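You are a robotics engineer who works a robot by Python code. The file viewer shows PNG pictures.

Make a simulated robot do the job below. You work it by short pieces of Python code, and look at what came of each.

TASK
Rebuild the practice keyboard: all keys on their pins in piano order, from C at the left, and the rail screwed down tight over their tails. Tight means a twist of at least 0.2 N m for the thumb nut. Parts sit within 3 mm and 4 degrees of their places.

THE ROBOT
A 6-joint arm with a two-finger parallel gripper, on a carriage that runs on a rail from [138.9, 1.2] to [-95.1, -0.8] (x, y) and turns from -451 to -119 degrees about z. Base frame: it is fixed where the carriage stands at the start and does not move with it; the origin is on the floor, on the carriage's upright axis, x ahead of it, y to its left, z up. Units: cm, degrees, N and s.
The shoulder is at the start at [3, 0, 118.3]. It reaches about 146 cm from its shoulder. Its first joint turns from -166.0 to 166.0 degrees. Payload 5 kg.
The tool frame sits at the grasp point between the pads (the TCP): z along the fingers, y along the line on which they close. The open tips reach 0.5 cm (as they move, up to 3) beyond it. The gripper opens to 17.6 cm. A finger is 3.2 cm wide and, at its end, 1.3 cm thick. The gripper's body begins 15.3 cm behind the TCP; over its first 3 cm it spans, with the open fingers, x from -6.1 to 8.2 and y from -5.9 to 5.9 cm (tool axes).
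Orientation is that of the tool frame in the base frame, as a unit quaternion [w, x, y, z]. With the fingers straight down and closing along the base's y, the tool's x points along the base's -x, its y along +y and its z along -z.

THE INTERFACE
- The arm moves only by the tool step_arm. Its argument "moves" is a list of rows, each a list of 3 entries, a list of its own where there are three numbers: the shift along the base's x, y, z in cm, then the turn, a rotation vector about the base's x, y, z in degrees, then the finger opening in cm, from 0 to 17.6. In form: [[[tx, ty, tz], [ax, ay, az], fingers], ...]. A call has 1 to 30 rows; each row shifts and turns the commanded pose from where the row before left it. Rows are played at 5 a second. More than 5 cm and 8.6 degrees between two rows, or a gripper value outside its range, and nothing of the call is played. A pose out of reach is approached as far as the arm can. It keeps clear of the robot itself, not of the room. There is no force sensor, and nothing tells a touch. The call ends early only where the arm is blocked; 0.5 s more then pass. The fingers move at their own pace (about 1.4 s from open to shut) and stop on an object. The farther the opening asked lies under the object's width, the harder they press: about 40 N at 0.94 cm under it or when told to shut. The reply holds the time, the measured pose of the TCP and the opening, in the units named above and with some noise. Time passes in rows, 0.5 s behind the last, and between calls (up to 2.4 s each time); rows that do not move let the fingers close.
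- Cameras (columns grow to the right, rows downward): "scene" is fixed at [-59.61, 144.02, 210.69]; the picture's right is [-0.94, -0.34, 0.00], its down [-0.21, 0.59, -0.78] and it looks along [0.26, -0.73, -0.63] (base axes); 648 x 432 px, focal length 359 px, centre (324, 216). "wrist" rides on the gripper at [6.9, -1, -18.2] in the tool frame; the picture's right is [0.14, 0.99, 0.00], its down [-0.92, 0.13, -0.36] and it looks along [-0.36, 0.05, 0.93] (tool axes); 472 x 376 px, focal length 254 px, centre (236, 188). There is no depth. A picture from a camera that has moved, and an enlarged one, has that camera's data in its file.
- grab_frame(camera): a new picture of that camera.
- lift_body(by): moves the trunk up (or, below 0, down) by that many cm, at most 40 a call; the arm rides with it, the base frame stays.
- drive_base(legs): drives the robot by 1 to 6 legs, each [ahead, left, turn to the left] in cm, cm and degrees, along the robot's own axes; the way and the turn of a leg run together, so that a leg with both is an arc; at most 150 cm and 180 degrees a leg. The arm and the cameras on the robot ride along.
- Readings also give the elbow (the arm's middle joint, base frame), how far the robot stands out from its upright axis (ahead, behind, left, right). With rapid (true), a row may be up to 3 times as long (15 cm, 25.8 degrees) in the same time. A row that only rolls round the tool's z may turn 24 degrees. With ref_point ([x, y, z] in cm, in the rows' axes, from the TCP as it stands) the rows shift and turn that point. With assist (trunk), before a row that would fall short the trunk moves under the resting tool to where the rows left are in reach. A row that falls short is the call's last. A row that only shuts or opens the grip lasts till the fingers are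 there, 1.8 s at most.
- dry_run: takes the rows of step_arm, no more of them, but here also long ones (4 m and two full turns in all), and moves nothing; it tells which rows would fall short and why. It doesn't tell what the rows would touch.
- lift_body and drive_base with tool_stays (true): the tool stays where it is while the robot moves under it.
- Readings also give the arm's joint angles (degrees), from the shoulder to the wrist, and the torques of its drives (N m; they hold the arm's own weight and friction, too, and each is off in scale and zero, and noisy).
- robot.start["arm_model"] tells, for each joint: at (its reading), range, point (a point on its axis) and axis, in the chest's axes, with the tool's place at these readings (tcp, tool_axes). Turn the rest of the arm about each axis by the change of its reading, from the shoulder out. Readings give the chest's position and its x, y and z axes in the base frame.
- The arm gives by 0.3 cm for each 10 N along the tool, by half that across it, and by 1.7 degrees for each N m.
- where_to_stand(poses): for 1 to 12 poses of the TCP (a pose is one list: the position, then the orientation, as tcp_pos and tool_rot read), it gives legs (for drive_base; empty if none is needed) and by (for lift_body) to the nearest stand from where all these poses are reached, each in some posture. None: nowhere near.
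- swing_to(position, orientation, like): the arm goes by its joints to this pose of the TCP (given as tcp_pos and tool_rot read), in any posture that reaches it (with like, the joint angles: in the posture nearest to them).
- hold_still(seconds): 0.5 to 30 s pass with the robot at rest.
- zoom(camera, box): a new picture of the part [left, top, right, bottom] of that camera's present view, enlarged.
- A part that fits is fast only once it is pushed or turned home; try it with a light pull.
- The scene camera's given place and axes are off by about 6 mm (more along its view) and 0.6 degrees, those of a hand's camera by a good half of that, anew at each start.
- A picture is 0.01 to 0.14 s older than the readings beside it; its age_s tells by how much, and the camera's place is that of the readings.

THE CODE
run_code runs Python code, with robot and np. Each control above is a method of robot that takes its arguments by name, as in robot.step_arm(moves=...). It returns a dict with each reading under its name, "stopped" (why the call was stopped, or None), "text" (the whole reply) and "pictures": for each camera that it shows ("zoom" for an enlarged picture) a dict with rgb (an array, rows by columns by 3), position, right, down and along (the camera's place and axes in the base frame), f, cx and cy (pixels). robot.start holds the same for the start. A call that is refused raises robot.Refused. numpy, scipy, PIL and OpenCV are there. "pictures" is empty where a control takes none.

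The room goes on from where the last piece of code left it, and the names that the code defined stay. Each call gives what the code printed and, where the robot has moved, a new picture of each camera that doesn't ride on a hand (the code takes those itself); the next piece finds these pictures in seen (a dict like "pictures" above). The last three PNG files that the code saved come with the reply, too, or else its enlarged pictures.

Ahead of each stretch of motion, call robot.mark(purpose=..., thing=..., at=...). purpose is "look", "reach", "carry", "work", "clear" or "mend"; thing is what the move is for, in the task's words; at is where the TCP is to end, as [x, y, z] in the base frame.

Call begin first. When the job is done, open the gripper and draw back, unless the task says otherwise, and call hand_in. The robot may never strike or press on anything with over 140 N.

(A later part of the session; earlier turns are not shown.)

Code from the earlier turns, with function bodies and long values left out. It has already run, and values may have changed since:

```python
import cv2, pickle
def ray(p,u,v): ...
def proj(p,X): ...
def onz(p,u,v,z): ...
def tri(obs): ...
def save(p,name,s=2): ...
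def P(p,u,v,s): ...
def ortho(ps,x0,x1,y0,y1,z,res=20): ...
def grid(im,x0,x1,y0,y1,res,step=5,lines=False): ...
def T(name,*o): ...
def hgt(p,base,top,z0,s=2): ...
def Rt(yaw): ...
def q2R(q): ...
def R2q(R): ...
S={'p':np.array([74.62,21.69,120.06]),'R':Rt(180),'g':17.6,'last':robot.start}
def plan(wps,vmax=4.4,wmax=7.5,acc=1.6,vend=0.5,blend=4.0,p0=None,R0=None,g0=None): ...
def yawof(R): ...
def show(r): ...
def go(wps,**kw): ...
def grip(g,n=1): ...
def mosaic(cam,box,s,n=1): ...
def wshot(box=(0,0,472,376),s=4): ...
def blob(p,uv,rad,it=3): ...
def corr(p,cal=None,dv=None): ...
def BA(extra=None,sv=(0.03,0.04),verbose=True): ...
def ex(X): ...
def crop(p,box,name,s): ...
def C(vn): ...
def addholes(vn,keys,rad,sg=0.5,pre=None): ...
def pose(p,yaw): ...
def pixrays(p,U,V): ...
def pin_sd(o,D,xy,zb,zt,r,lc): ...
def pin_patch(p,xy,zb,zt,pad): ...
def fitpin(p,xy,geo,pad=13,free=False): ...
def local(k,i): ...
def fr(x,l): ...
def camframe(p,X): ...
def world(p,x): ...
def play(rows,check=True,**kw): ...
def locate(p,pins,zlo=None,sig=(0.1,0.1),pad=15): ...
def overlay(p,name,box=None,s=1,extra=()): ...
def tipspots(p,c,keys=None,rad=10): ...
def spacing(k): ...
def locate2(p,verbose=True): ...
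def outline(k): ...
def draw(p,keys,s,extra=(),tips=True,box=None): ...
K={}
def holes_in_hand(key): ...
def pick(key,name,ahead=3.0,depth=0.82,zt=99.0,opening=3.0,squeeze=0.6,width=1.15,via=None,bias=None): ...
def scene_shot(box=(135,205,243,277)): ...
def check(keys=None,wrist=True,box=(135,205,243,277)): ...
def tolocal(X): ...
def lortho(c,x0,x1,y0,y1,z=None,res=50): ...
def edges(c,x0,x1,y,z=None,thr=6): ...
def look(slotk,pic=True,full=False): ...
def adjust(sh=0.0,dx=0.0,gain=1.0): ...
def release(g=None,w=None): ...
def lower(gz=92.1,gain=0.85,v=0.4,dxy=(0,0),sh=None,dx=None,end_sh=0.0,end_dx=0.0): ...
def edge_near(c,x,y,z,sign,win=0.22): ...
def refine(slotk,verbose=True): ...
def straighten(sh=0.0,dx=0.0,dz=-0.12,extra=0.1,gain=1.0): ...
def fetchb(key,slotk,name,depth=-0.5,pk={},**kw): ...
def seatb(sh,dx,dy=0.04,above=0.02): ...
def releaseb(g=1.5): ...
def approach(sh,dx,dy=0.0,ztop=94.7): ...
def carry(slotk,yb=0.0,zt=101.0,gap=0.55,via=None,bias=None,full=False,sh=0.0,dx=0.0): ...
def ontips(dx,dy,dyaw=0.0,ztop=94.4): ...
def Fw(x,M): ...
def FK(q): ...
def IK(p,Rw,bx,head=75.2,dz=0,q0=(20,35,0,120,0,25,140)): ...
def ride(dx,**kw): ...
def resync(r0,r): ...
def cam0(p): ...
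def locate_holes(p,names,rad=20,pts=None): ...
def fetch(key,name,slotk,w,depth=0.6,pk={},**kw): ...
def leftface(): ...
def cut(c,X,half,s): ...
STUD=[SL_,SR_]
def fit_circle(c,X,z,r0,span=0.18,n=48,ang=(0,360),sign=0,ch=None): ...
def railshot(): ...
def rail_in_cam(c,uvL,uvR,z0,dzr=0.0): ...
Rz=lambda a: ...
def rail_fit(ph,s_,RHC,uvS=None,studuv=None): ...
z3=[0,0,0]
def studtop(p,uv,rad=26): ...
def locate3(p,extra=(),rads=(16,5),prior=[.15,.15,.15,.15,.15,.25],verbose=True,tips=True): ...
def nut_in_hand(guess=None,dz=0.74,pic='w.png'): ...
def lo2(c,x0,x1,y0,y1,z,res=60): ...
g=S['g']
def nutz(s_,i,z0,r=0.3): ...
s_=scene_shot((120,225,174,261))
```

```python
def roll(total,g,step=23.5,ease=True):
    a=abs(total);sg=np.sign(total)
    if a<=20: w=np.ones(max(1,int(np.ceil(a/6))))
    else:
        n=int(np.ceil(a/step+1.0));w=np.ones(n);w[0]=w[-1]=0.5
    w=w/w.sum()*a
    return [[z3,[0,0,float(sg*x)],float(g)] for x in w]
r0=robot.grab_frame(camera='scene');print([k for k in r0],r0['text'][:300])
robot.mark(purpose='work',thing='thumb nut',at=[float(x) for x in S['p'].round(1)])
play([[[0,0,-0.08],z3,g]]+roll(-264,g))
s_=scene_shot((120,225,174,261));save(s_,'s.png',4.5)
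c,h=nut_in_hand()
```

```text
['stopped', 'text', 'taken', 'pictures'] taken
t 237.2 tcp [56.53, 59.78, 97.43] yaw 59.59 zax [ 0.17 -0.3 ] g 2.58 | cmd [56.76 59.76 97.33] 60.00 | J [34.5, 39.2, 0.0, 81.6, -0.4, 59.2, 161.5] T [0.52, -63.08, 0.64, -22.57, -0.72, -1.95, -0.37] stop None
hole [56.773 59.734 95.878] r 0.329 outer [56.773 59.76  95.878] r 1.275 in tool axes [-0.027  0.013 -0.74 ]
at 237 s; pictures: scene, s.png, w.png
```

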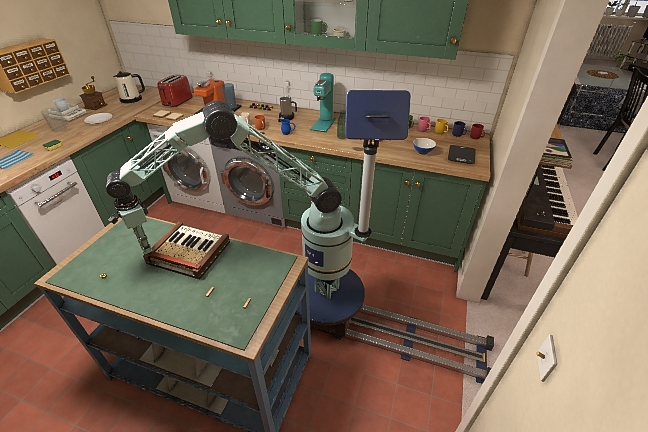

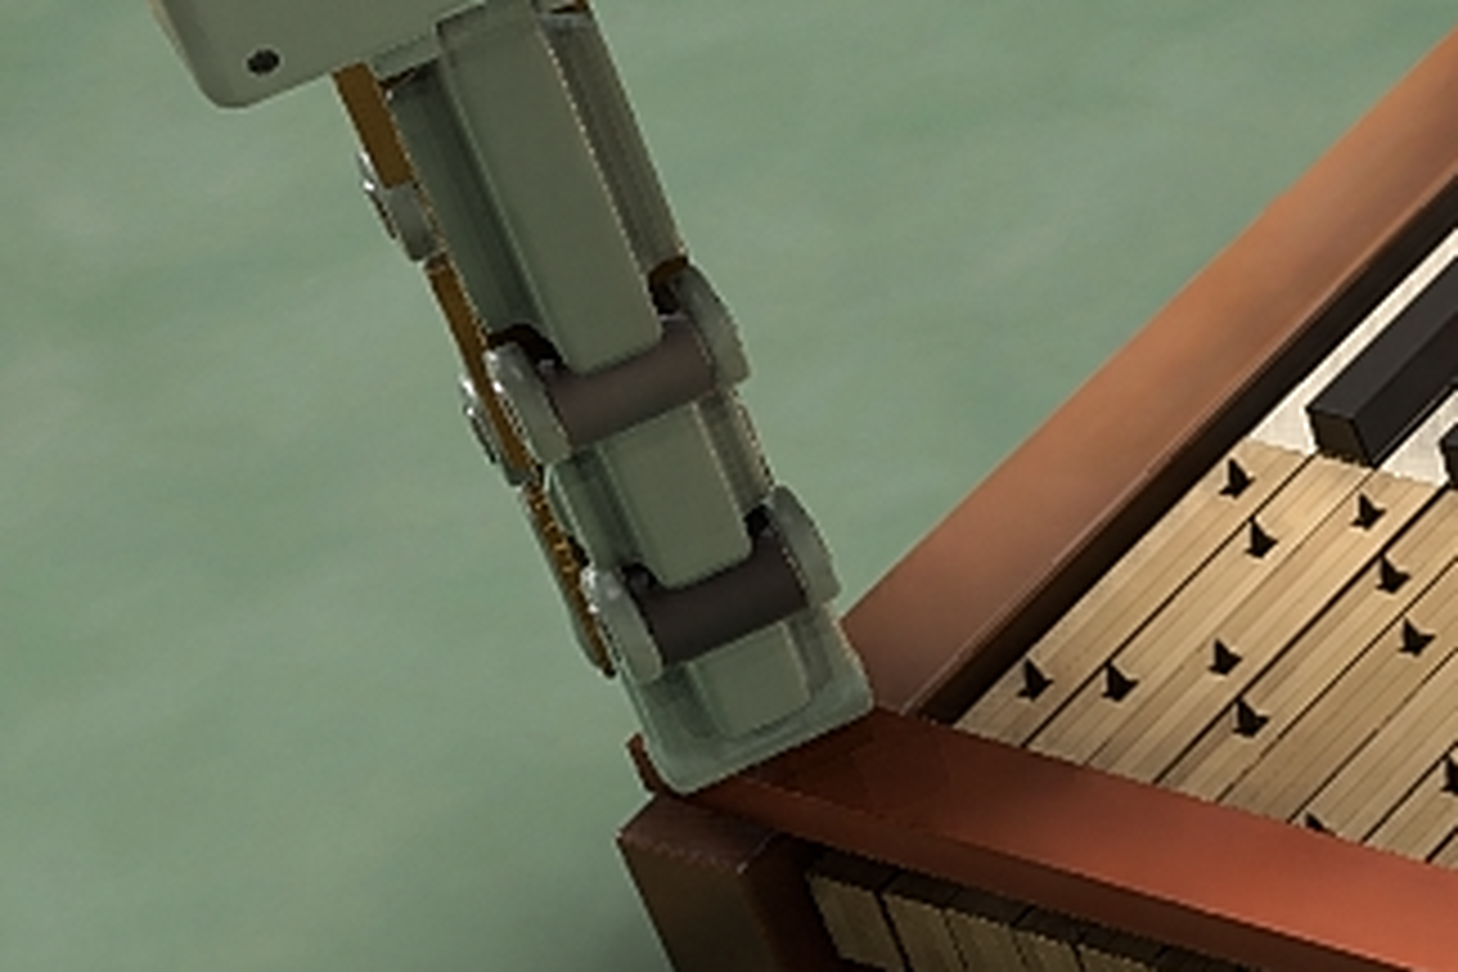

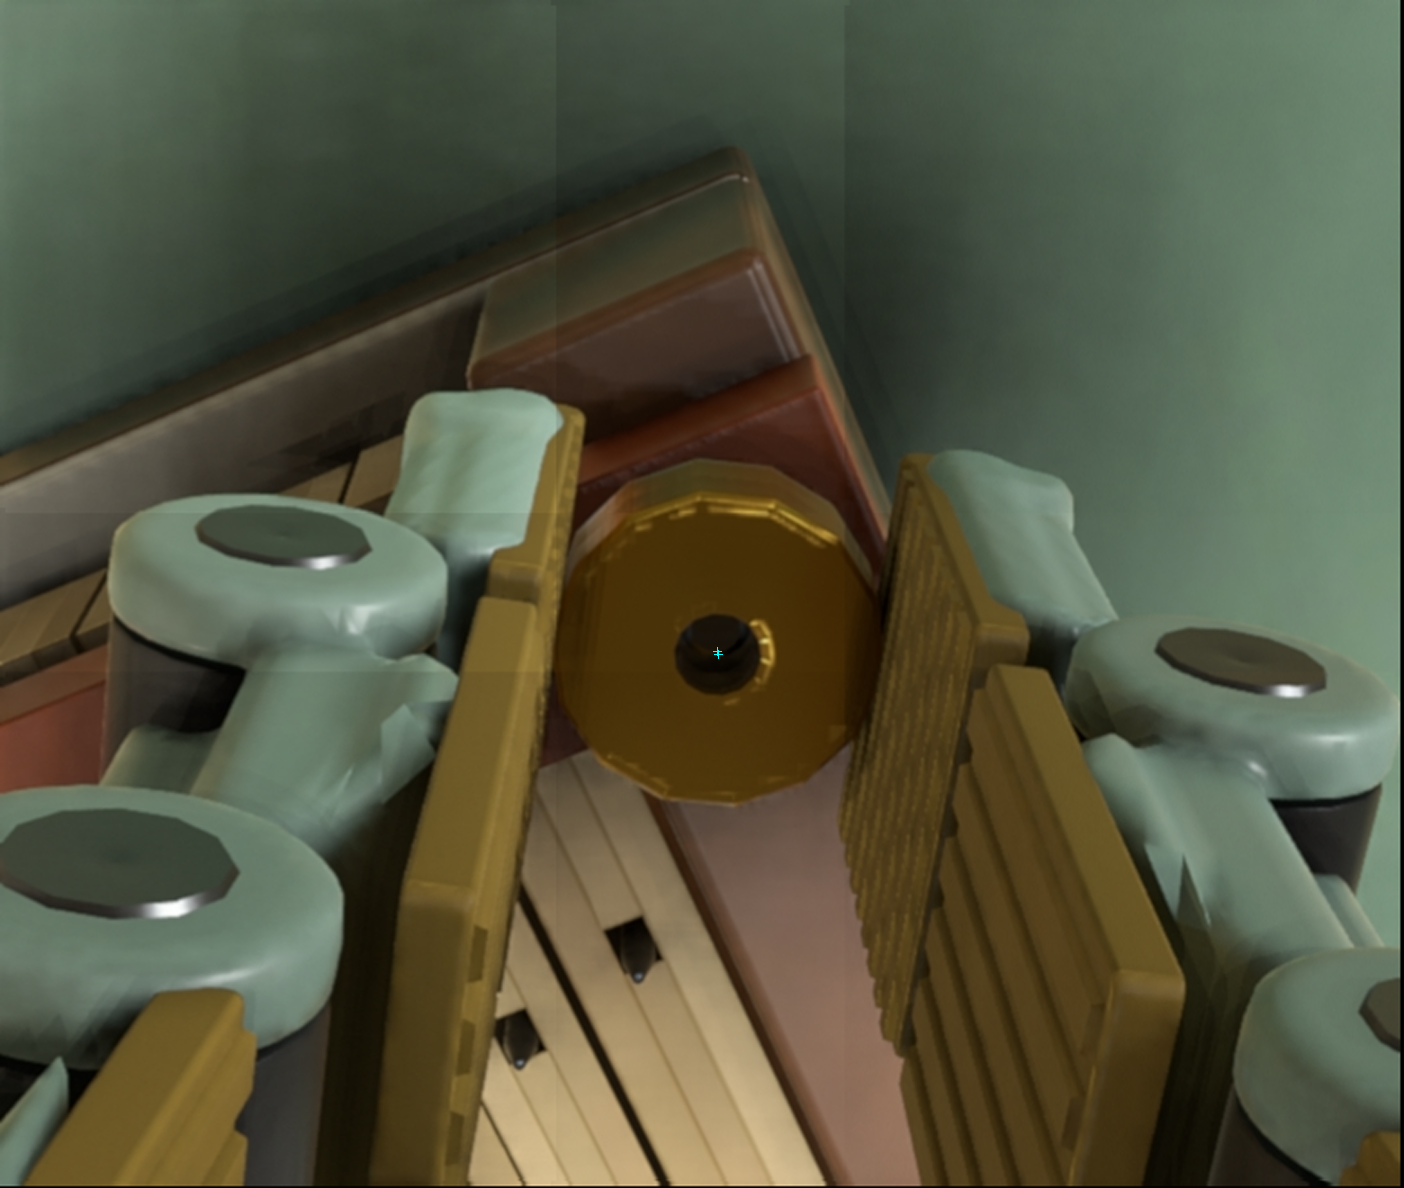

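```python
grip(3.5)
c1,h1_=nut_in_hand(pic=None)
play(roll(264,3.5))
s_=scene_shot((120,225,174,261));save(s_,'s.png',4.5);print(nutz(s_,1,95.8))
c,h=nut_in_hand()
```

```text
t 238.0 tcp [56.75, 59.75, 97.21] yaw 59.90 zax [ 0.13 -0.45] g 3.48 | cmd [56.76 59.76 97.33] 60.00 | J [34.5, 39.4, 0.0, 81.4, -0.4, 59.4, 161.3] T [0.47, -66.04, 0.43, -23.38, -0.67, -0.53, -0.41] stop None
hole [56.827 59.64  95.673] r 0.334 outer [56.827 59.665 95.673] r 1.281 in tool axes [-0.152 -0.071 -0.74 ]
t 241.6 tcp [56.7, 59.74, 97.19] yaw -36.00 zax [-0.69 -0.26] g 3.48 | cmd [56.76 59.76 97.33] -36.00 | J [34.7, 39.6, 0.0, 81.0, 0.3, 60.1, -103.5] T [0.51, -66.82, 1.65, -22.48, -0.48, -0.6, -0.01] stop None
(np.float64(95.845), np.float64(0.18))
hole [56.719 59.787 95.65 ] r 0.332 outer [56.717 59.789 95.65 ] r 1.276 in tool axes [-0.156  0.002 -0.739]
at 242 s; pictures: scene, s.png, w.png
```

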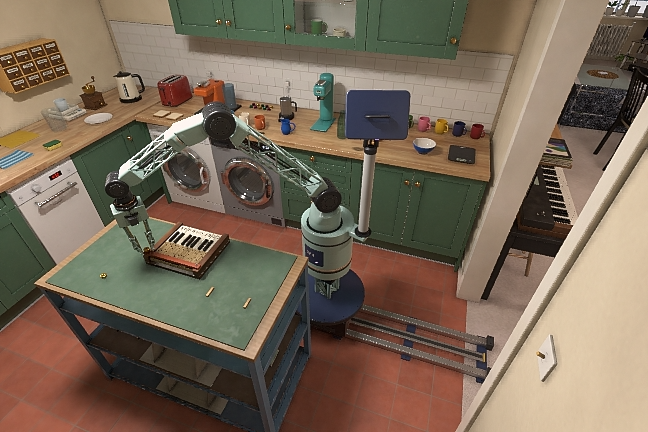

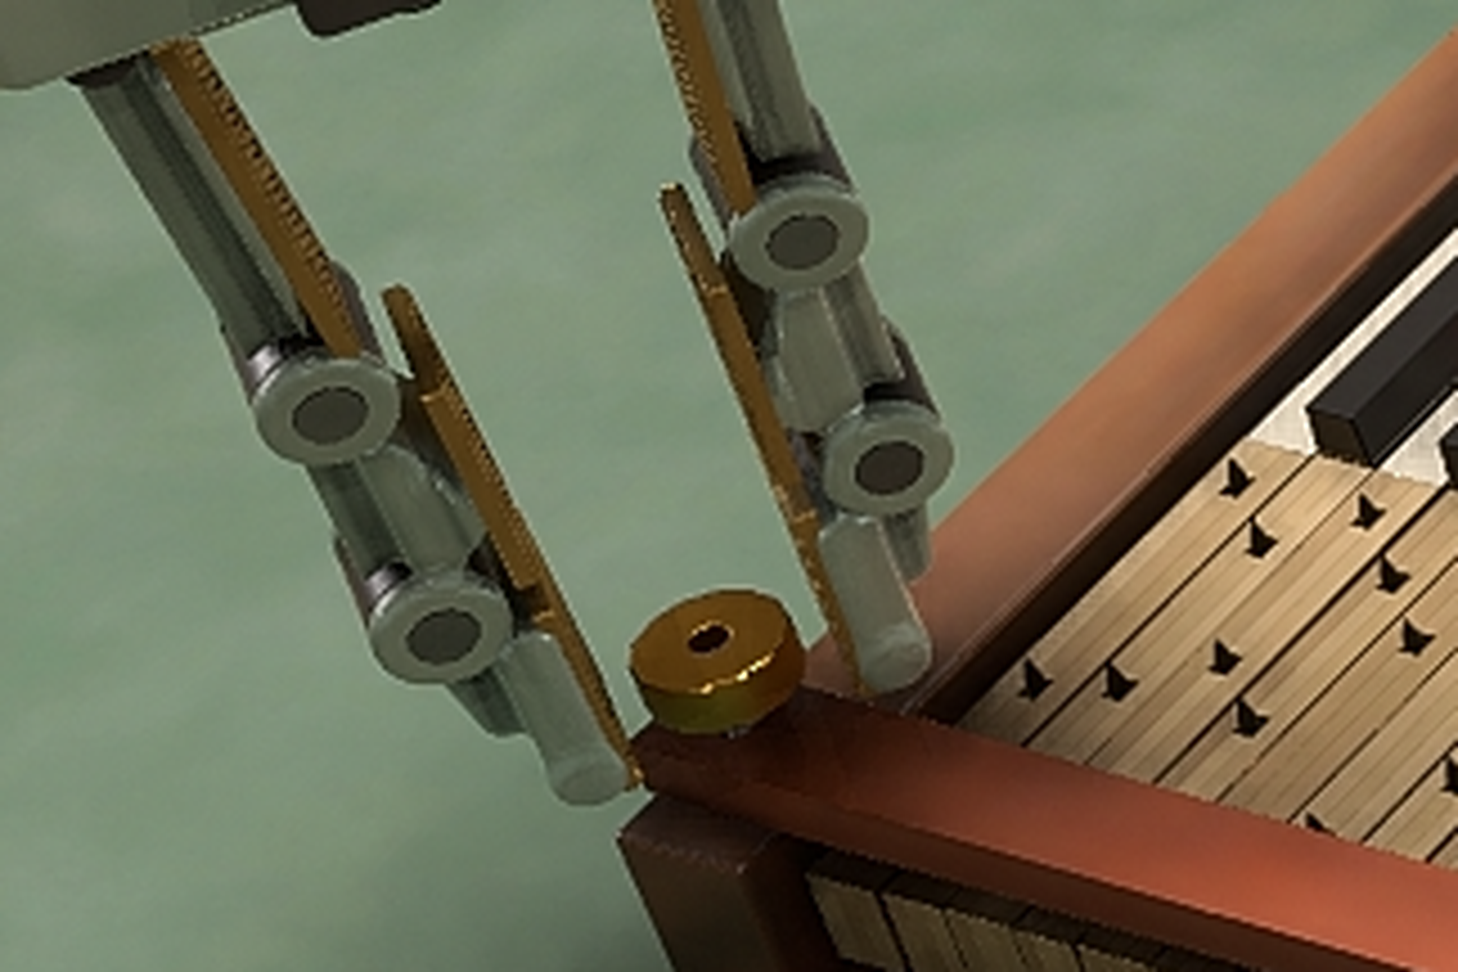

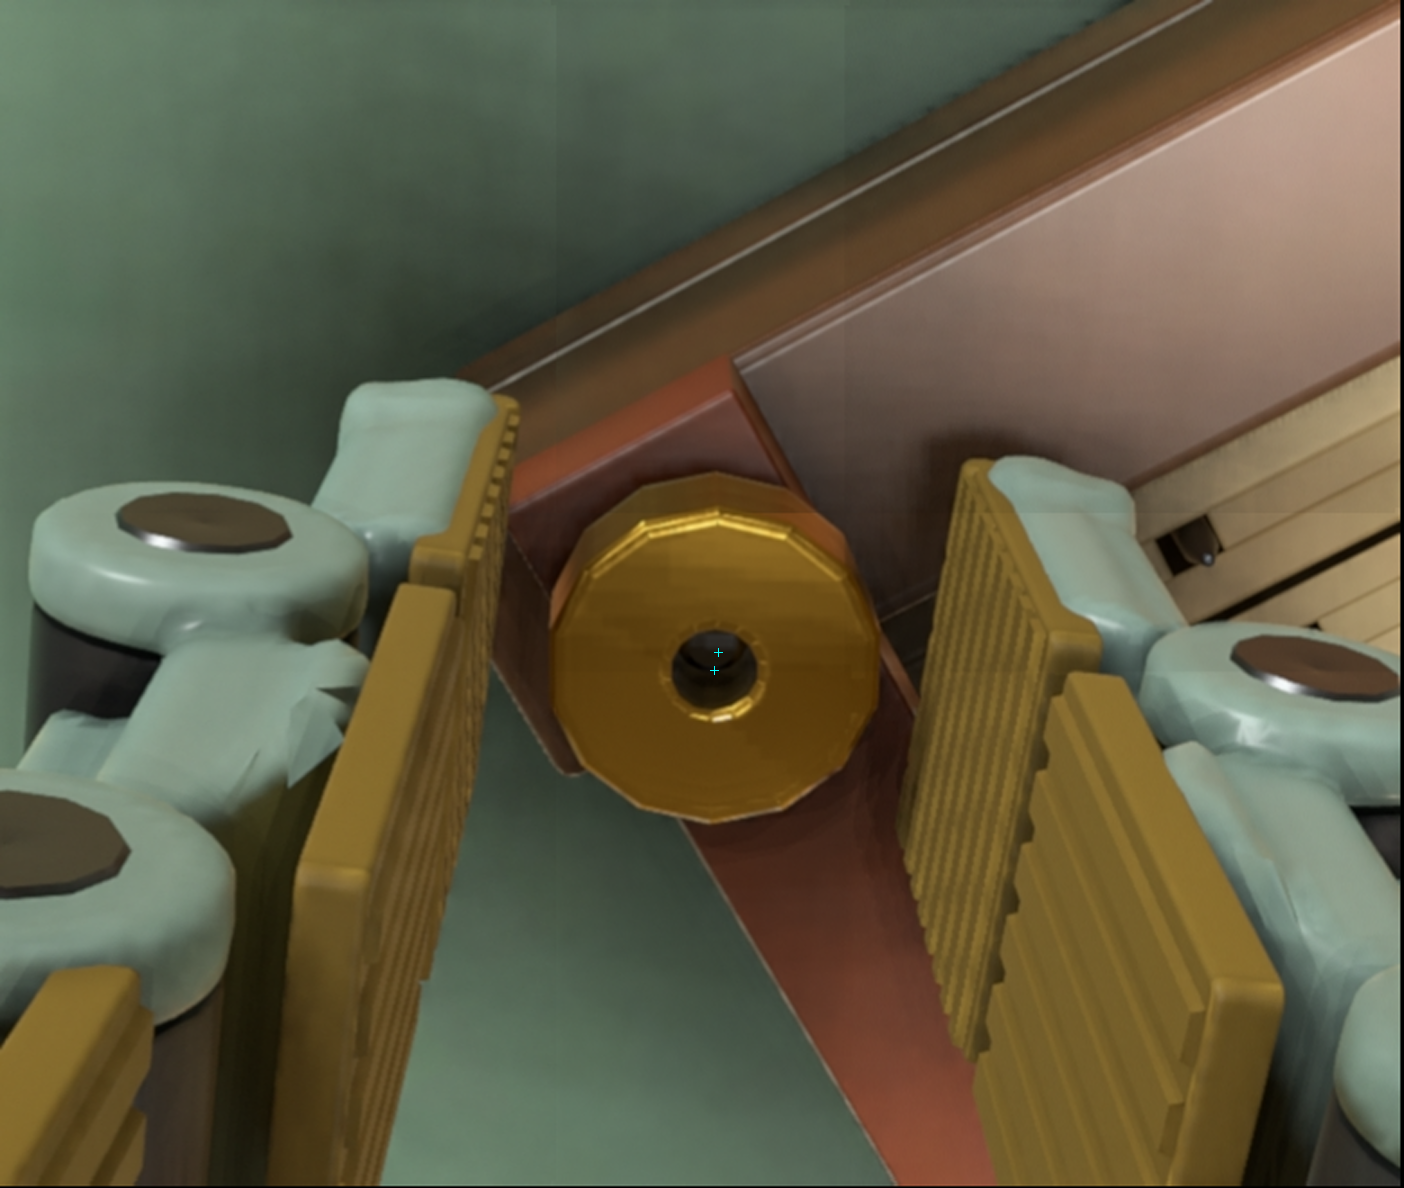

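```python
def nut_angle(c,h):
    """phase of the nut's 14 flats, in tool axes (deg, modulo 25.7)"""
    R=q2R(c['q']);yaw=yawof(R);g=c['rgb'].astype(np.float32);g=cv2.GaussianBlur(g,(0,0),0.8)
    th=np.arange(180-62,180+62,1.0);a=np.radians(th+yaw);rr=np.linspace(1.19,1.38,77)
    P=h[:2]+np.stack([np.cos(a)[:,None]*rr,np.sin(a)[:,None]*rr],-1)
    uv=(proj(c,np.dstack([P,np.full(P.shape[:2],h[2])]))-0.5).astype(np.float32)
    v=cv2.remap(g,uv[...,0],uv[...,1],cv2.INTER_CUBIC)
    hue=(v[...,1]-v[...,2])/(v[...,1]+v[...,2]+8)      # brass: much green, little blue
    d=-np.gradient(cv2.GaussianBlur(hue,(0,0),1.5),axis=1);r=rr[d[:,2:-2].argmax(1)+2];per=360/14
    best=[]
    for ph in np.arange(0,per,0.1):
        m=1/np.cos(np.radians((th-ph)%per-per/2));A=np.c_[np.ones_like(th),np.cos(a),np.sin(a)]
        y=r-1.26*m;w=np.ones_like(y)
        for _ in range(3):
            x=np.linalg.lstsq(A*w[:,None],y*w,rcond=None)[0];e=y-A@x;w=1/np.sqrt(1+(e/0.006)**2)
        best.append((np.log1p((e/0.006)**2).mean(),ph))
    best=np.array(best);i=best[:,0].argmin();return round(best[i,1],1),round(best[i,0],2),round(best[:,0].max(),2)
def state(pic='w.png',dz=0.8):
    c,h=nut_in_hand(dz=dz,pic=pic);a=nut_angle(c,h);print('  flats',a);return a[0]
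print(nut_angle(c,h))
J7=lambda:S['last']['joint angles'][6]
GL=2.3
rows=roll(J7()+165,3.5)
play(rows+[[[-0.06,0.02,0],z3,3.0]]);grip(GL)
a0=state('a.png')
play(roll(-330,GL));a1=state()
```

```text
(np.float64(7.7), np.float64(0.26), np.float64(1.95))
t 243.4 tcp [56.57, 59.83, 97.26] yaw 25.43 zax [-0.06 -0.25] g 2.97 | cmd [56.7  59.78 97.33] 25.50 | J [34.5, 39.3, 0.0, 81.6, -0.3, 59.3, -164.5] T [0.51, -65.37, 0.77, -23.37, -0.69, -0.29, -0.37] stop None
t 243.7 tcp [56.57, 59.82, 97.25] yaw 25.43 zax [-0.06 -0.25] g 2.61 | cmd [56.7  59.78 97.33] 25.50 | J [34.5, 39.3, 0.0, 81.6, -0.3, 59.3, -164.5] T [1.33, -66.06, 2.33, -22.61, -0.36, -0.72, -0.4] stop None
hole [56.773 59.767 95.766] r 0.333 outer [56.788 59.779 95.766] r 1.281 in tool axes [-0.003  0.014 -0.8  ]
  flats (np.float64(23.6), np.float64(1.61), np.float64(2.73))
t 248.2 tcp [56.62, 59.7, 97.19] yaw 55.02 zax [ 0.16 -0.56] g 2.58 | cmd [56.7  59.78 97.33] 55.50 | J [34.4, 39.4, 0.0, 81.3, -0.6, 59.5, 166.3] T [-0.31, -66.25, 1.03, -21.9, -0.16, 0.61, -0.46] stop None
hole [56.768 59.564 95.712] r 0.331 outer [56.784 59.596 95.712] r 1.289 in tool axes [-0.157  0.019 -0.799]
  flats (np.float64(7.3), np.float64(0.62), np.float64(2.06))
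at 248 s; pictures: scene, a.png, w.png
```

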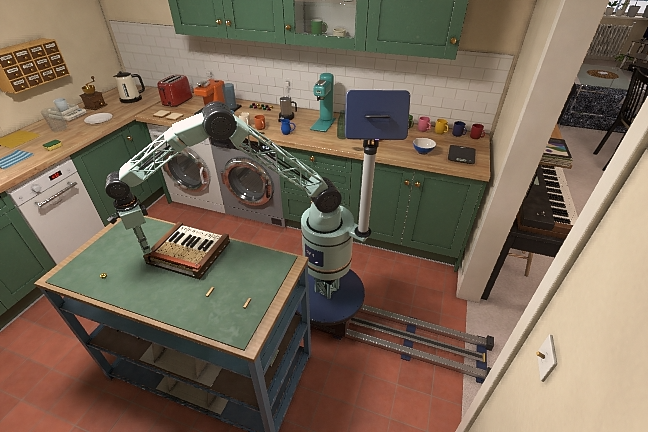

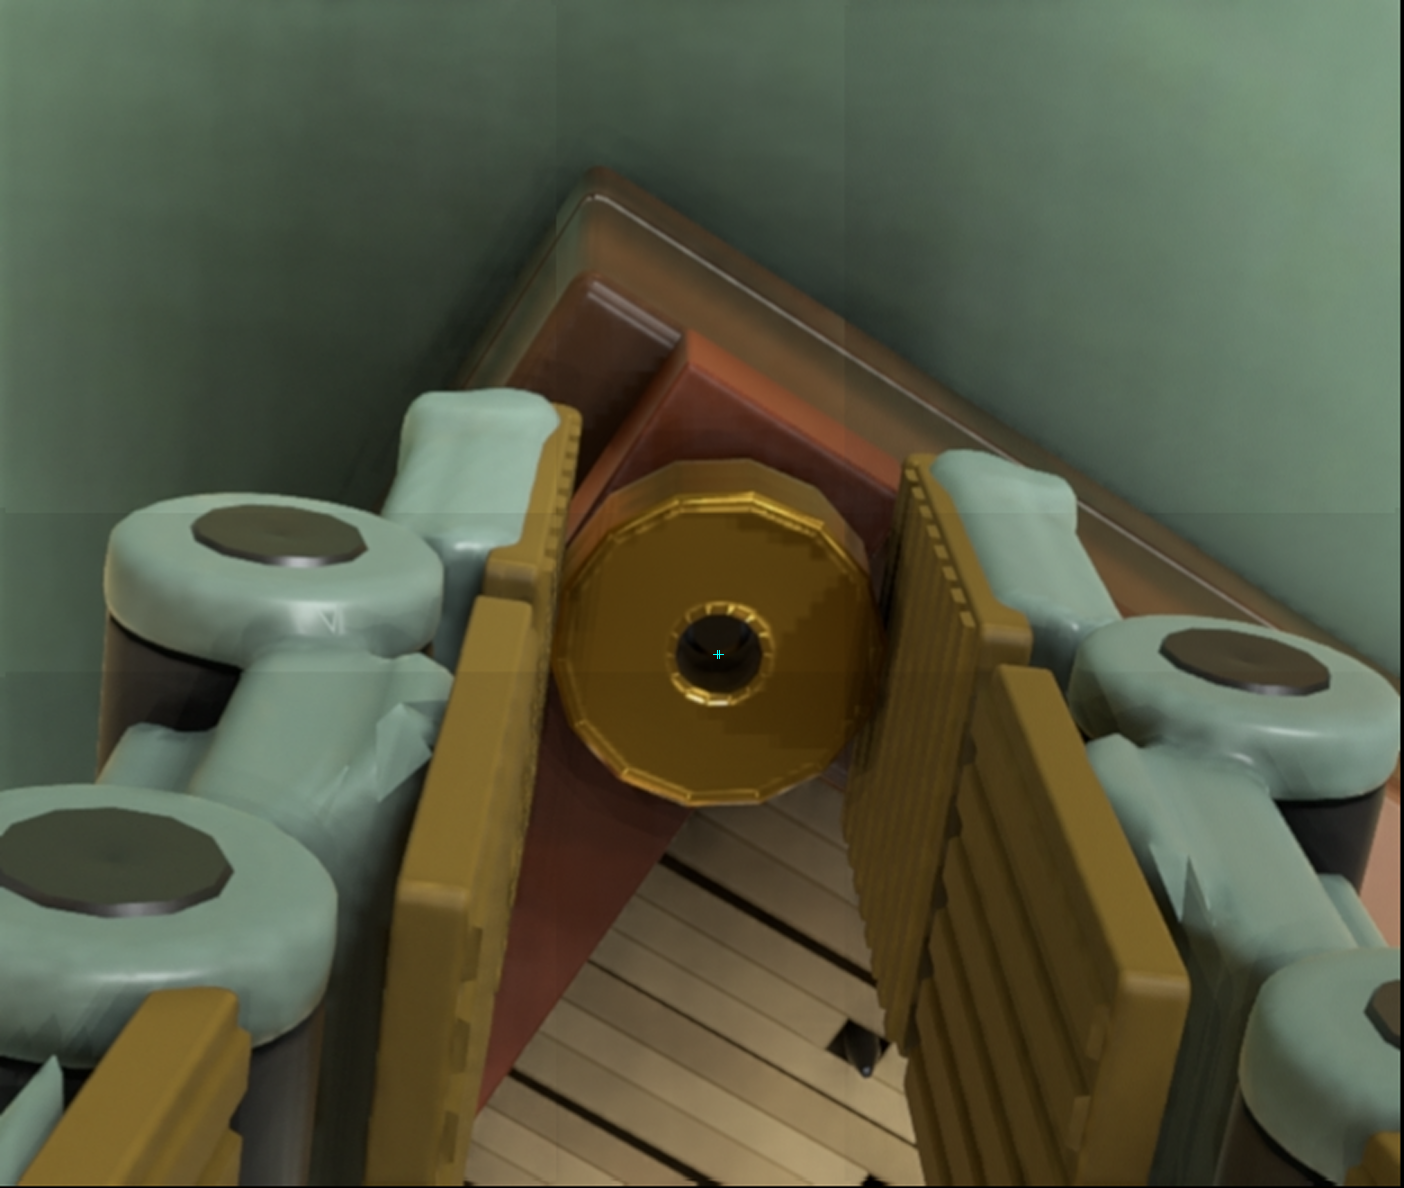

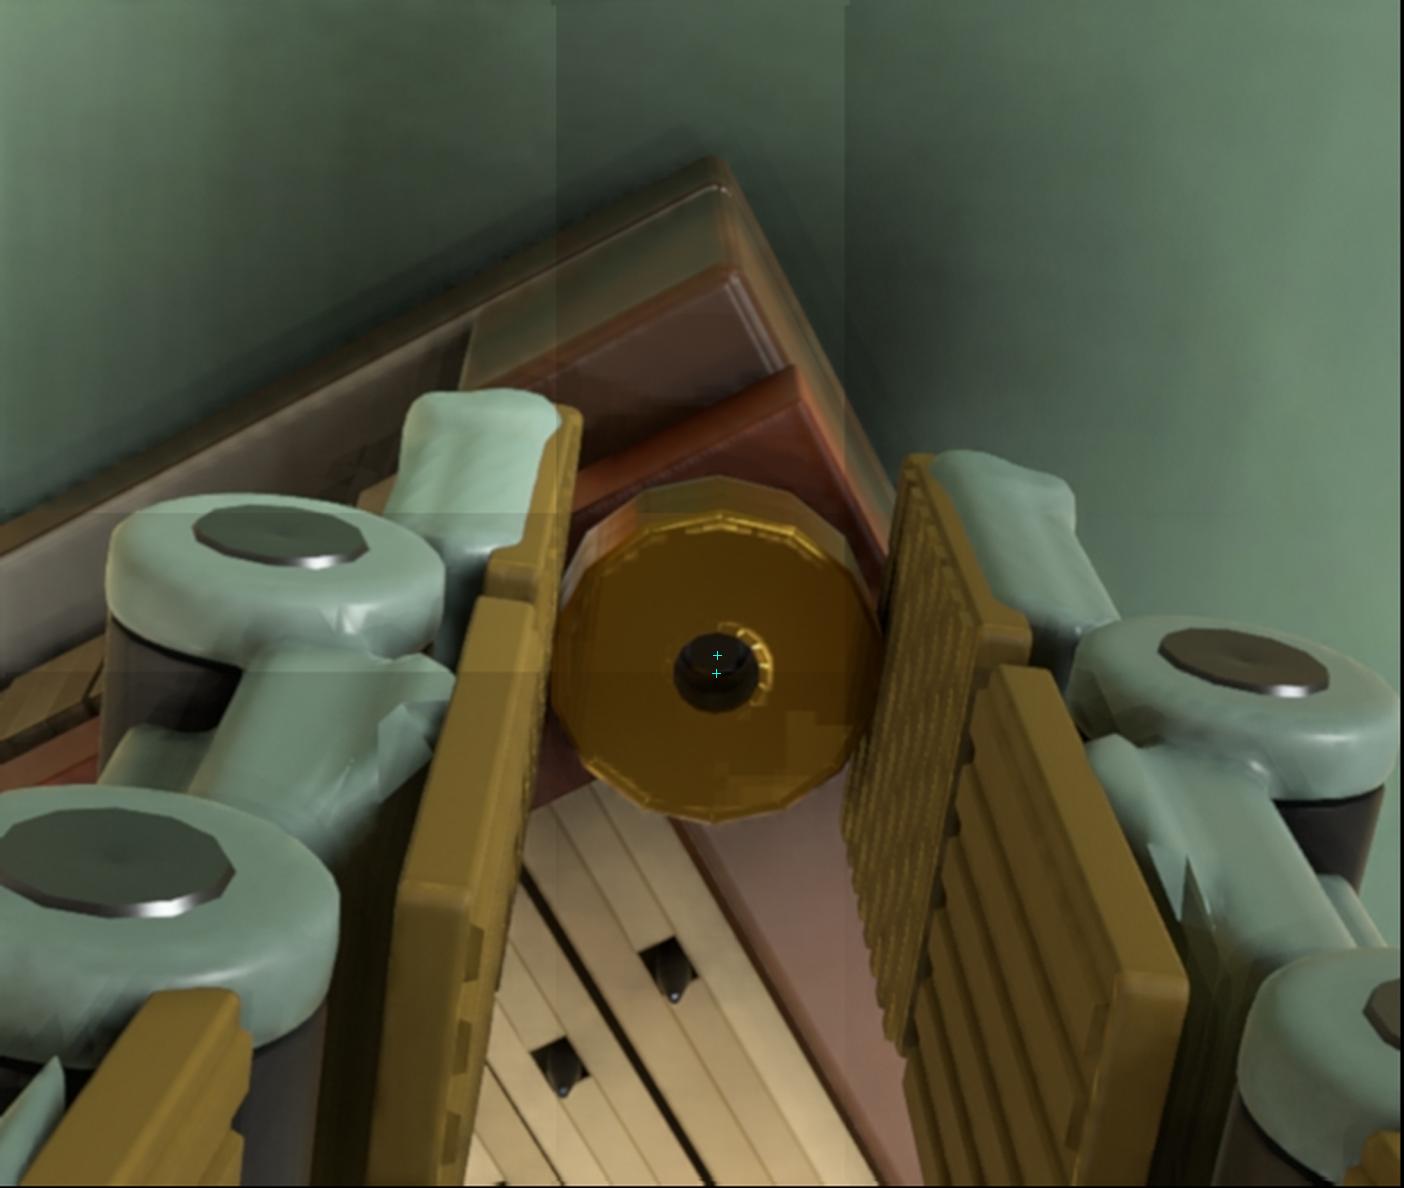

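```python
def back(i,zguess,yv,dp=(0,0,0),measure=True,go_=3.4):
    grip(go_);tot=J7()+165
    if measure:
        a=(yv-yawof(S['R']))%360
        play(roll(a,go_));s_=scene_shot((120,225,174,261) if i else (172,243,226,279));save(s_,'s.png',4.5);print('nut top',nutz(s_,i,zguess));K['s']=s_
        tot-=a
    play(roll(tot,go_)+[[[float(x) for x in dp],z3,3.0]])
GL=2.15
back(1,95.75,324,dp=(0,0,-0.03));grip(GL);a0=state('a.png')
play(roll(-330,GL));a1=state()
```

```text
t 249.1 tcp [56.52, 59.75, 97.23] yaw 55.28 zax [ 0.16 -0.56] g 3.41 | cmd [56.7  59.78 97.33] 55.50 | J [34.4, 39.3, 0.0, 81.5, -0.6, 59.4, 166.0] T [0.93, -65.01, 1.98, -23.09, -0.43, -0.48, -0.52] stop None
t 252.8 tcp [56.64, 59.74, 97.2] yaw -36.00 zax [-0.43 -0.22] g 3.41 | cmd [56.7  59.78 97.33] -36.00 | J [34.6, 39.5, 0.0, 81.2, 0.1, 59.7, -103.3] T [1.45, -65.92, -0.1, -21.05, -0.68, -0.42, -0.28] stop None
nut top (np.float64(95.775), np.float64(0.12))
t 254.5 tcp [56.65, 59.74, 97.24] yaw 26.35 zax [-0.01 -0.47] g 3.03 | cmd [56.7  59.78 97.3 ] 26.50 | J [34.5, 39.4, 0.0, 81.3, -0.4, 59.6, -165.4] T [1.11, -64.91, 2.06, -21.79, -0.3, -0.41, -0.12] stop None
t 255.1 tcp [56.66, 59.72, 97.24] yaw 26.35 zax [-0.01 -0.47] g 2.59 | cmd [56.7  59.78 97.3 ] 26.50 | J [34.5, 39.4, 0.0, 81.3, -0.4, 59.6, -165.4] T [-0.16, -64.54, 1.5, -21.81, -0.53, -0.63, -0.23] stop None
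hole [56.771 59.643 95.743] r 0.330 outer [56.779 59.663 95.743] r 1.275 in tool axes [-0.105  0.012 -0.8  ]
  flats (np.float64(10.7), np.float64(1.72), np.float64(2.63))
t 259.6 tcp [56.64, 59.73, 97.17] yaw 56.21 zax [ 0.26 -0.25] g 2.59 | cmd [56.7  59.78 97.3 ] 56.50 | J [34.4, 39.4, 0.0, 81.5, -0.5, 59.2, 165.0] T [-0.22, -69.53, 1.39, -23.0, 0.13, -1.37, -0.41] stop None
hole [56.818 59.655 95.676] r 0.330 outer [56.822 59.682 95.676] r 1.275 in tool axes [-0.094  0.012 -0.8  ]
  flats (np.float64(9.8), np.float64(0.72), np.float64(1.83))
at 260 s; pictures: scene, s.png, a.png, w.png
```

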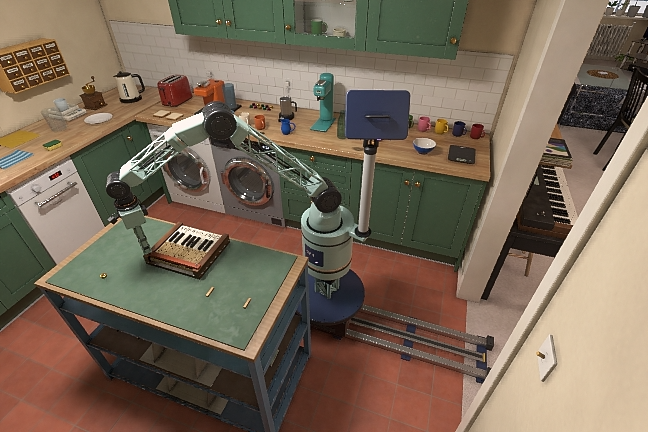

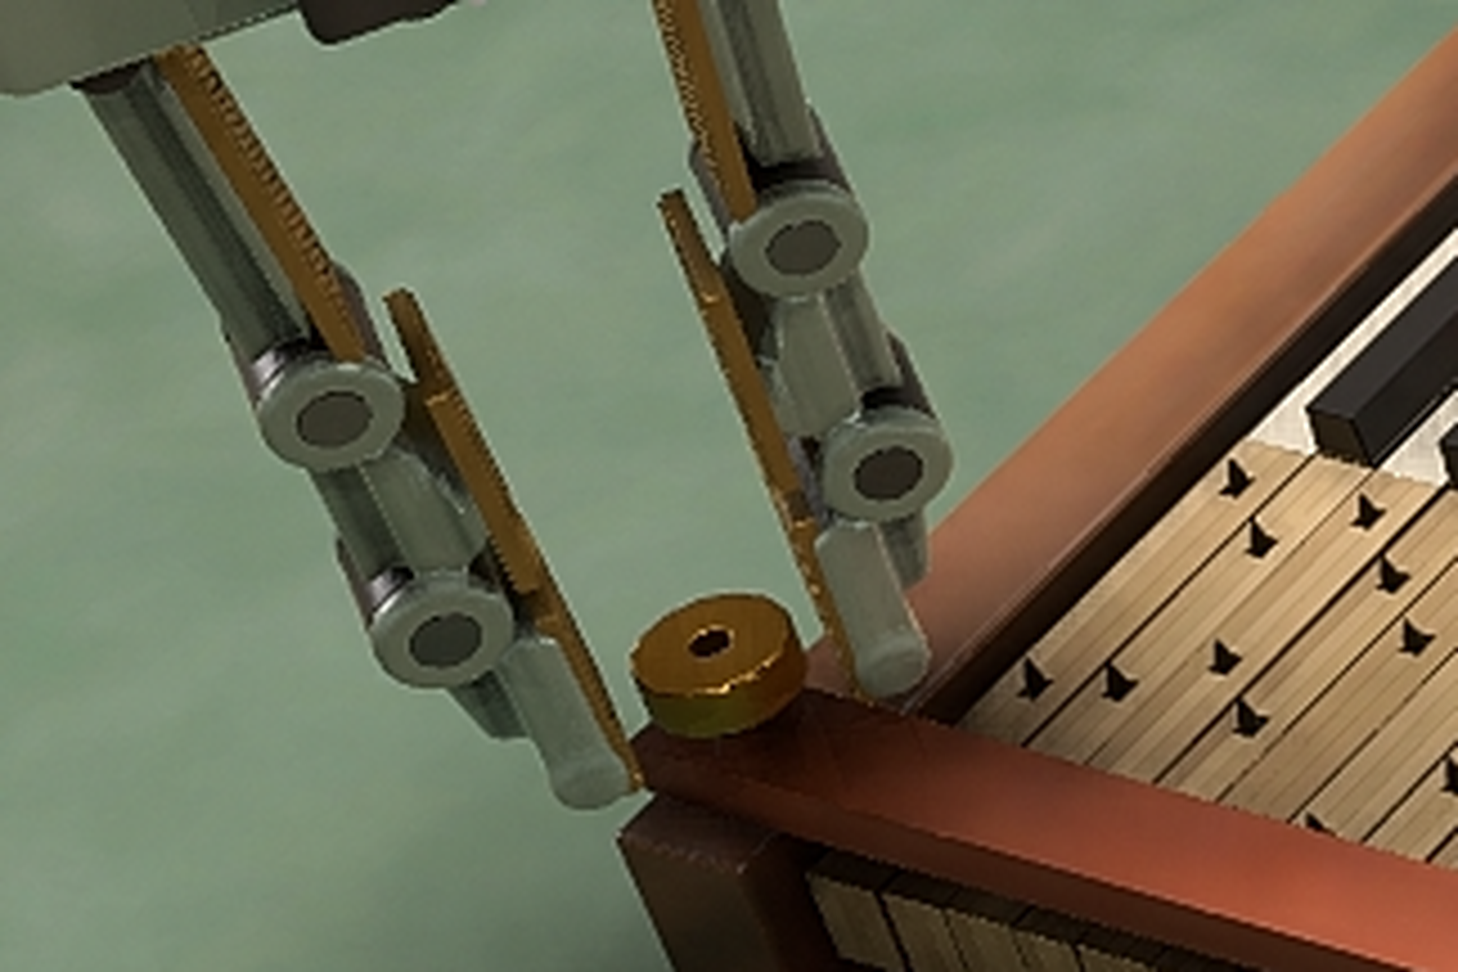

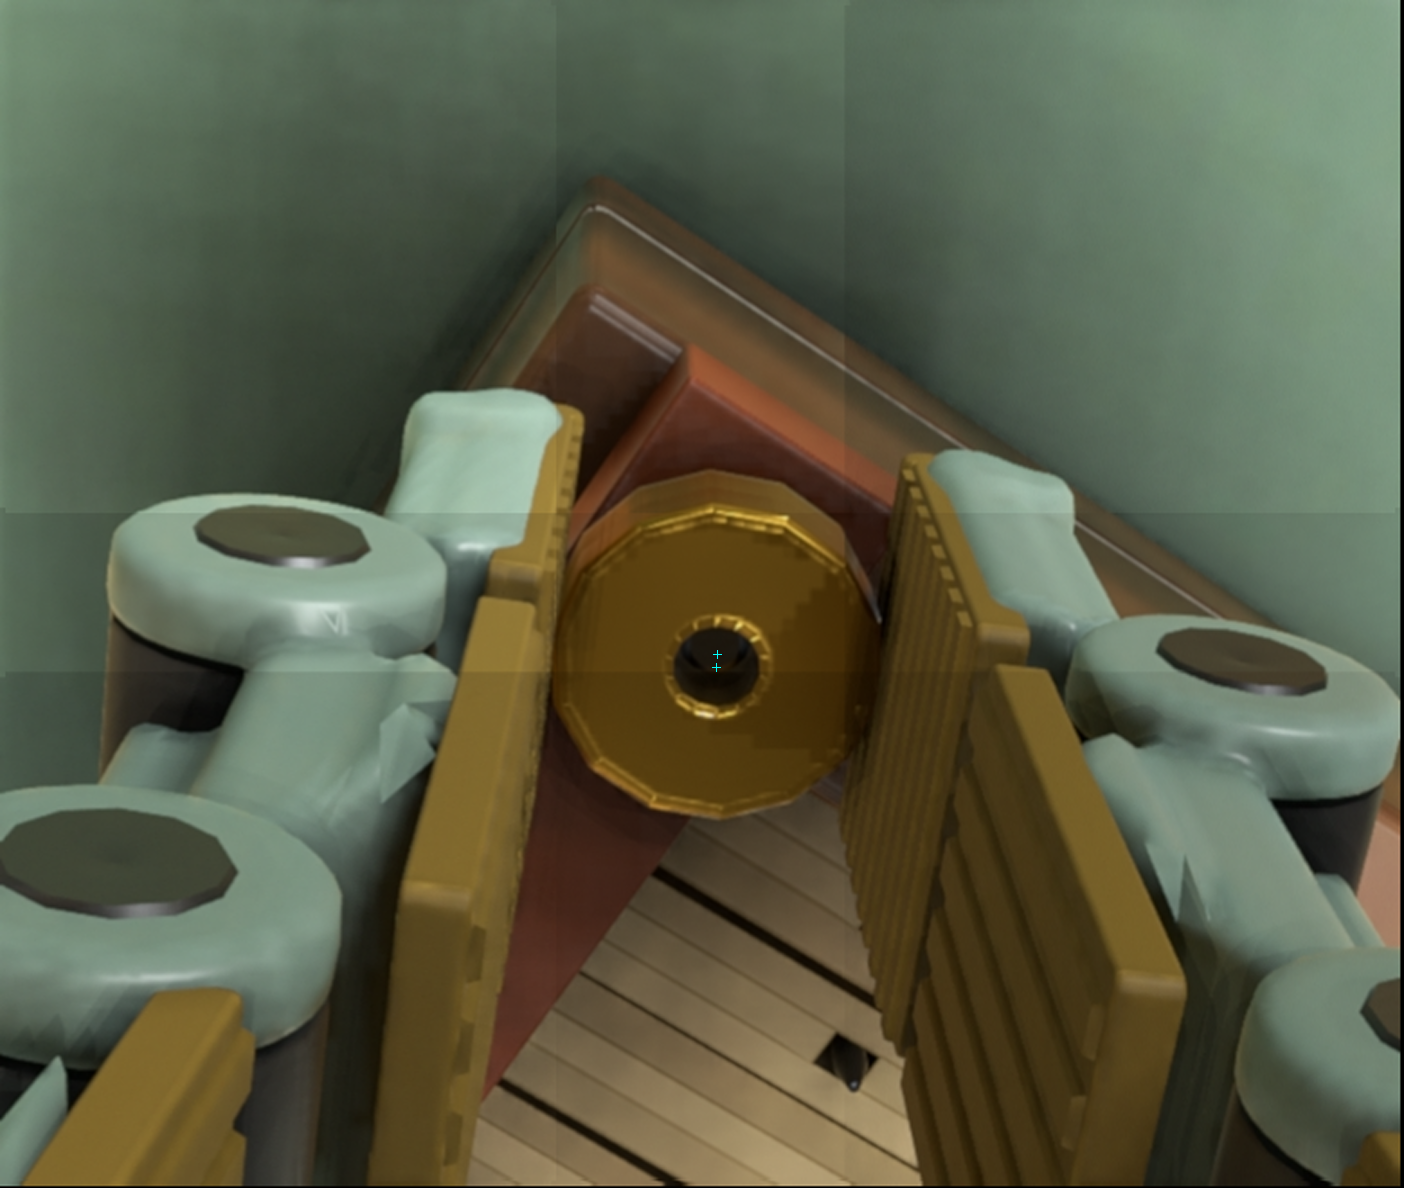

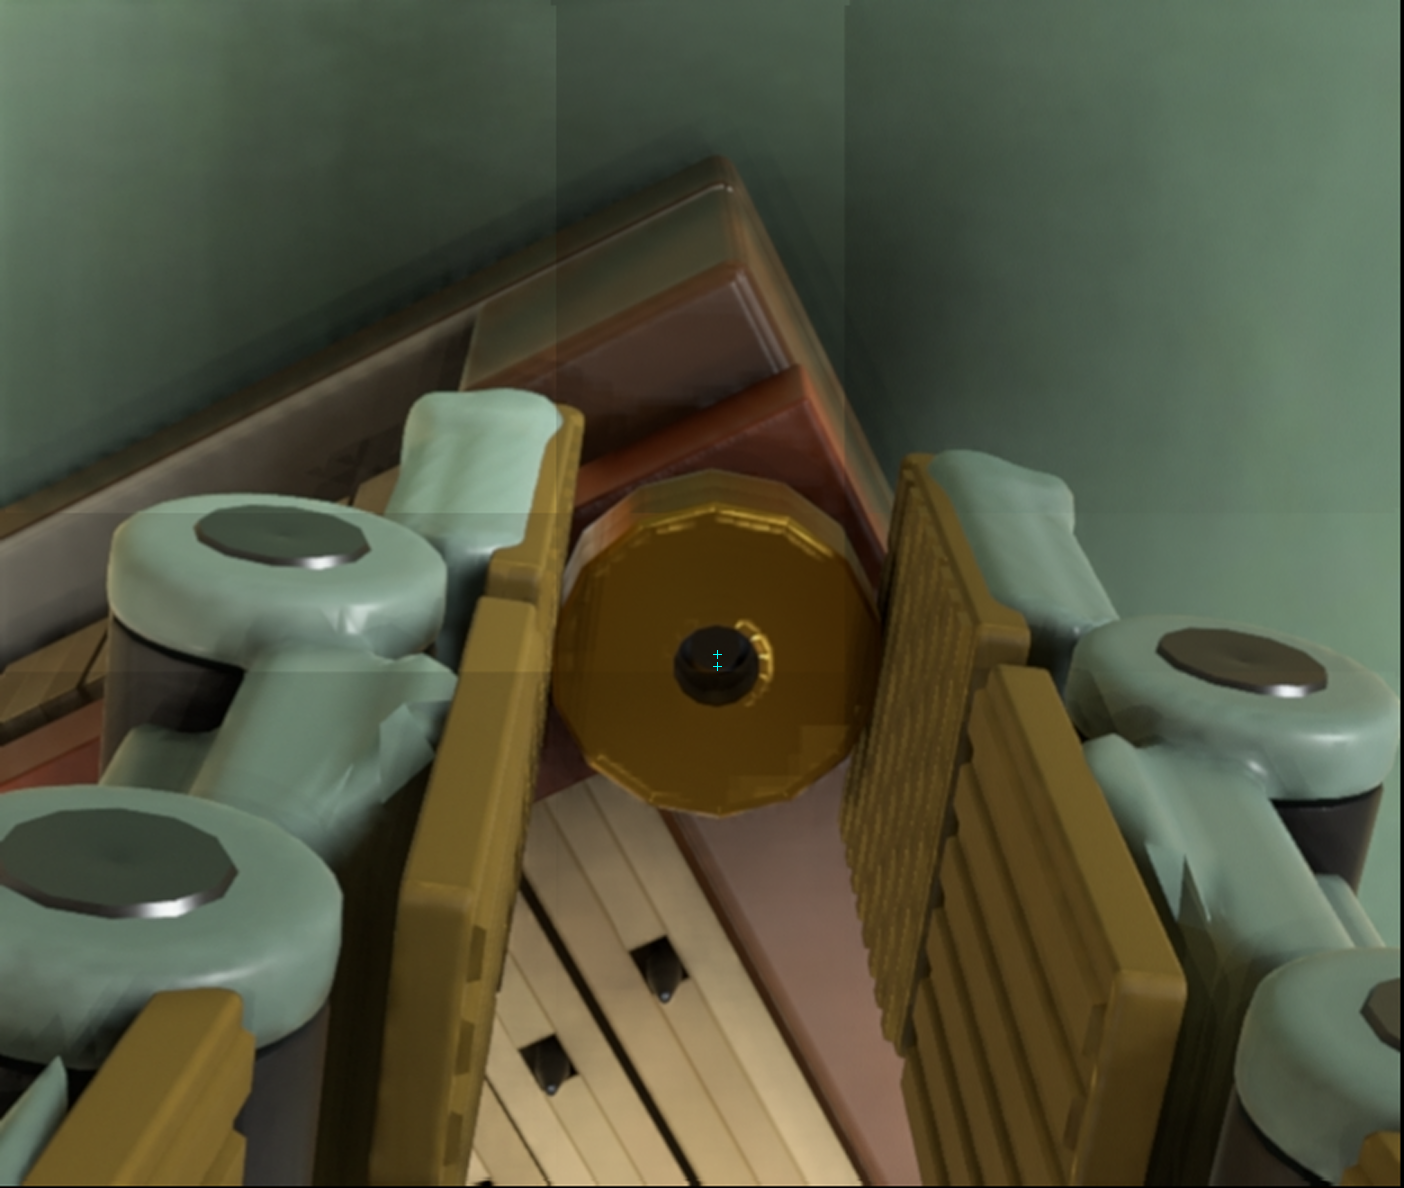

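```python
def stroke(i,dp=(0,0,-0.08),gl=2.15,ang=330):
    back(i,None,None,dp=dp,measure=False);grip(gl);a0=state('a.png')
    play(roll(-ang,gl));a1=state()
    slip=(a1-a0+12.857)%25.714-12.857;tq=S['last']['joint torques'][6]
    print('== slip %.1f  j7 torque %.2f'%(slip,tq));return slip,tq
for n in range(2):
    slip,tq=stroke(1)
    if abs(slip)>3 or tq>-0.1: break
```

```text
t 260.2 tcp [56.65, 59.9, 97.27] yaw 56.20 zax [ 0.17 -0.56] g 3.39 | cmd [56.7  59.78 97.3 ] 56.50 | J [34.4, 39.4, 0.0, 81.3, -0.6, 59.6, 165.1] T [1.37, -65.72, 2.27, -22.55, -0.54, -0.65, -0.42] stop None
t 265.0 tcp [56.66, 59.79, 97.22] yaw 26.82 zax [-0.01 -0.47] g 3.0 | cmd [56.7  59.78 97.22] 26.60 | J [34.5, 39.4, 0.0, 81.4, -0.4, 59.5, -165.6] T [1.32, -65.65, -0.12, -21.78, -0.66, -0.43, -0.35] stop None
t 265.7 tcp [56.66, 59.79, 97.22] yaw 26.82 zax [-0.01 -0.47] g 2.6 | cmd [56.7  59.78 97.22] 26.60 | J [34.5, 39.4, 0.0, 81.4, -0.4, 59.5, -165.6] T [2.03, -63.88, 0.75, -22.65, -0.69, -0.51, -0.22] stop None
hole [56.818 59.728 95.715] r 0.327 outer [56.823 59.738 95.715] r 1.269 in tool axes [-0.03   0.009 -0.8  ]
  flats (np.float64(12.9), np.float64(1.95), np.float64(2.44))
t 270.0 tcp [56.65, 59.69, 97.07] yaw 56.46 zax [ 0.06 -0.36] g 2.6 | cmd [56.7  59.78 97.22] 56.60 | J [34.5, 39.3, 0.0, 81.7, -0.4, 59.1, 164.8] T [-1.82, -66.72, -0.28, -25.25, 0.13, -1.46, -0.54] stop None
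hole [56.834 59.668 95.579] r 0.329 outer [56.832 59.694 95.579] r 1.274 in tool axes [-0.05  0.01 -0.8 ]
  flats (np.float64(15.1), np.float64(0.4), np.float64(1.9))
== slip 2.2  j7 torque -0.54
t 270.5 tcp [56.7, 59.99, 97.34] yaw 56.21 zax [-0.04 -0.41] g 3.41 | cmd [56.7  59.78 97.22] 56.60 | J [34.4, 39.4, 0.0, 81.4, -0.4, 59.4, 165.0] T [0.81, -66.12, 2.04, -22.04, -0.33, -0.56, -0.58] stop None
t 275.5 tcp [56.69, 59.83, 97.05] yaw 26.35 zax [ 0.08 -0.33] g 3.04 | cmd [56.7  59.78 97.14] 26.60 | J [34.4, 39.4, 0.0, 81.7, -0.5, 59.0, -165.2] T [-1.89, -66.44, 1.09, -22.73, -0.6, -0.61, -0.3] stop None
t 276.1 tcp [56.69, 59.84, 97.06] yaw 26.35 zax [ 0.08 -0.33] g 2.55 | cmd [56.7  59.78 97.14] 26.60 | J [34.4, 39.4, 0.0, 81.7, -0.5, 59.0, -165.2] T [1.4, -65.63, 1.6, -23.98, -0.78, -0.59, -0.23] stop None
hole [56.848 59.803 95.541] r 0.329 outer [56.848 59.815 95.541] r 1.273 in tool axes [-0.024  0.015 -0.8  ]
  flats (np.float64(20.6), np.float64(1.85), np.float64(2.64))
t 280.5 tcp [56.68, 59.82, 97.03] yaw 56.87 zax [ 0.22 -0.4 ] g 2.59 | cmd [56.7  59.78 97.14] 56.60 | J [34.4, 39.4, 0.0, 81.5, -0.6, 59.2, 164.4] T [-1.76, -64.54, 0.0, -22.41, -0.17, -0.29, -0.3] stop None
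hole [56.845 59.704 95.545] r 0.329 outer [56.843 59.734 95.545] r 1.273 in tool axes [-0.098  0.009 -0.8  ]
  flats (np.float64(12.6), np.float64(0.56), np.float64(1.78))
== slip -8.0  j7 torque -0.30
at 281 s; pictures: scene, a.png, w.png
```

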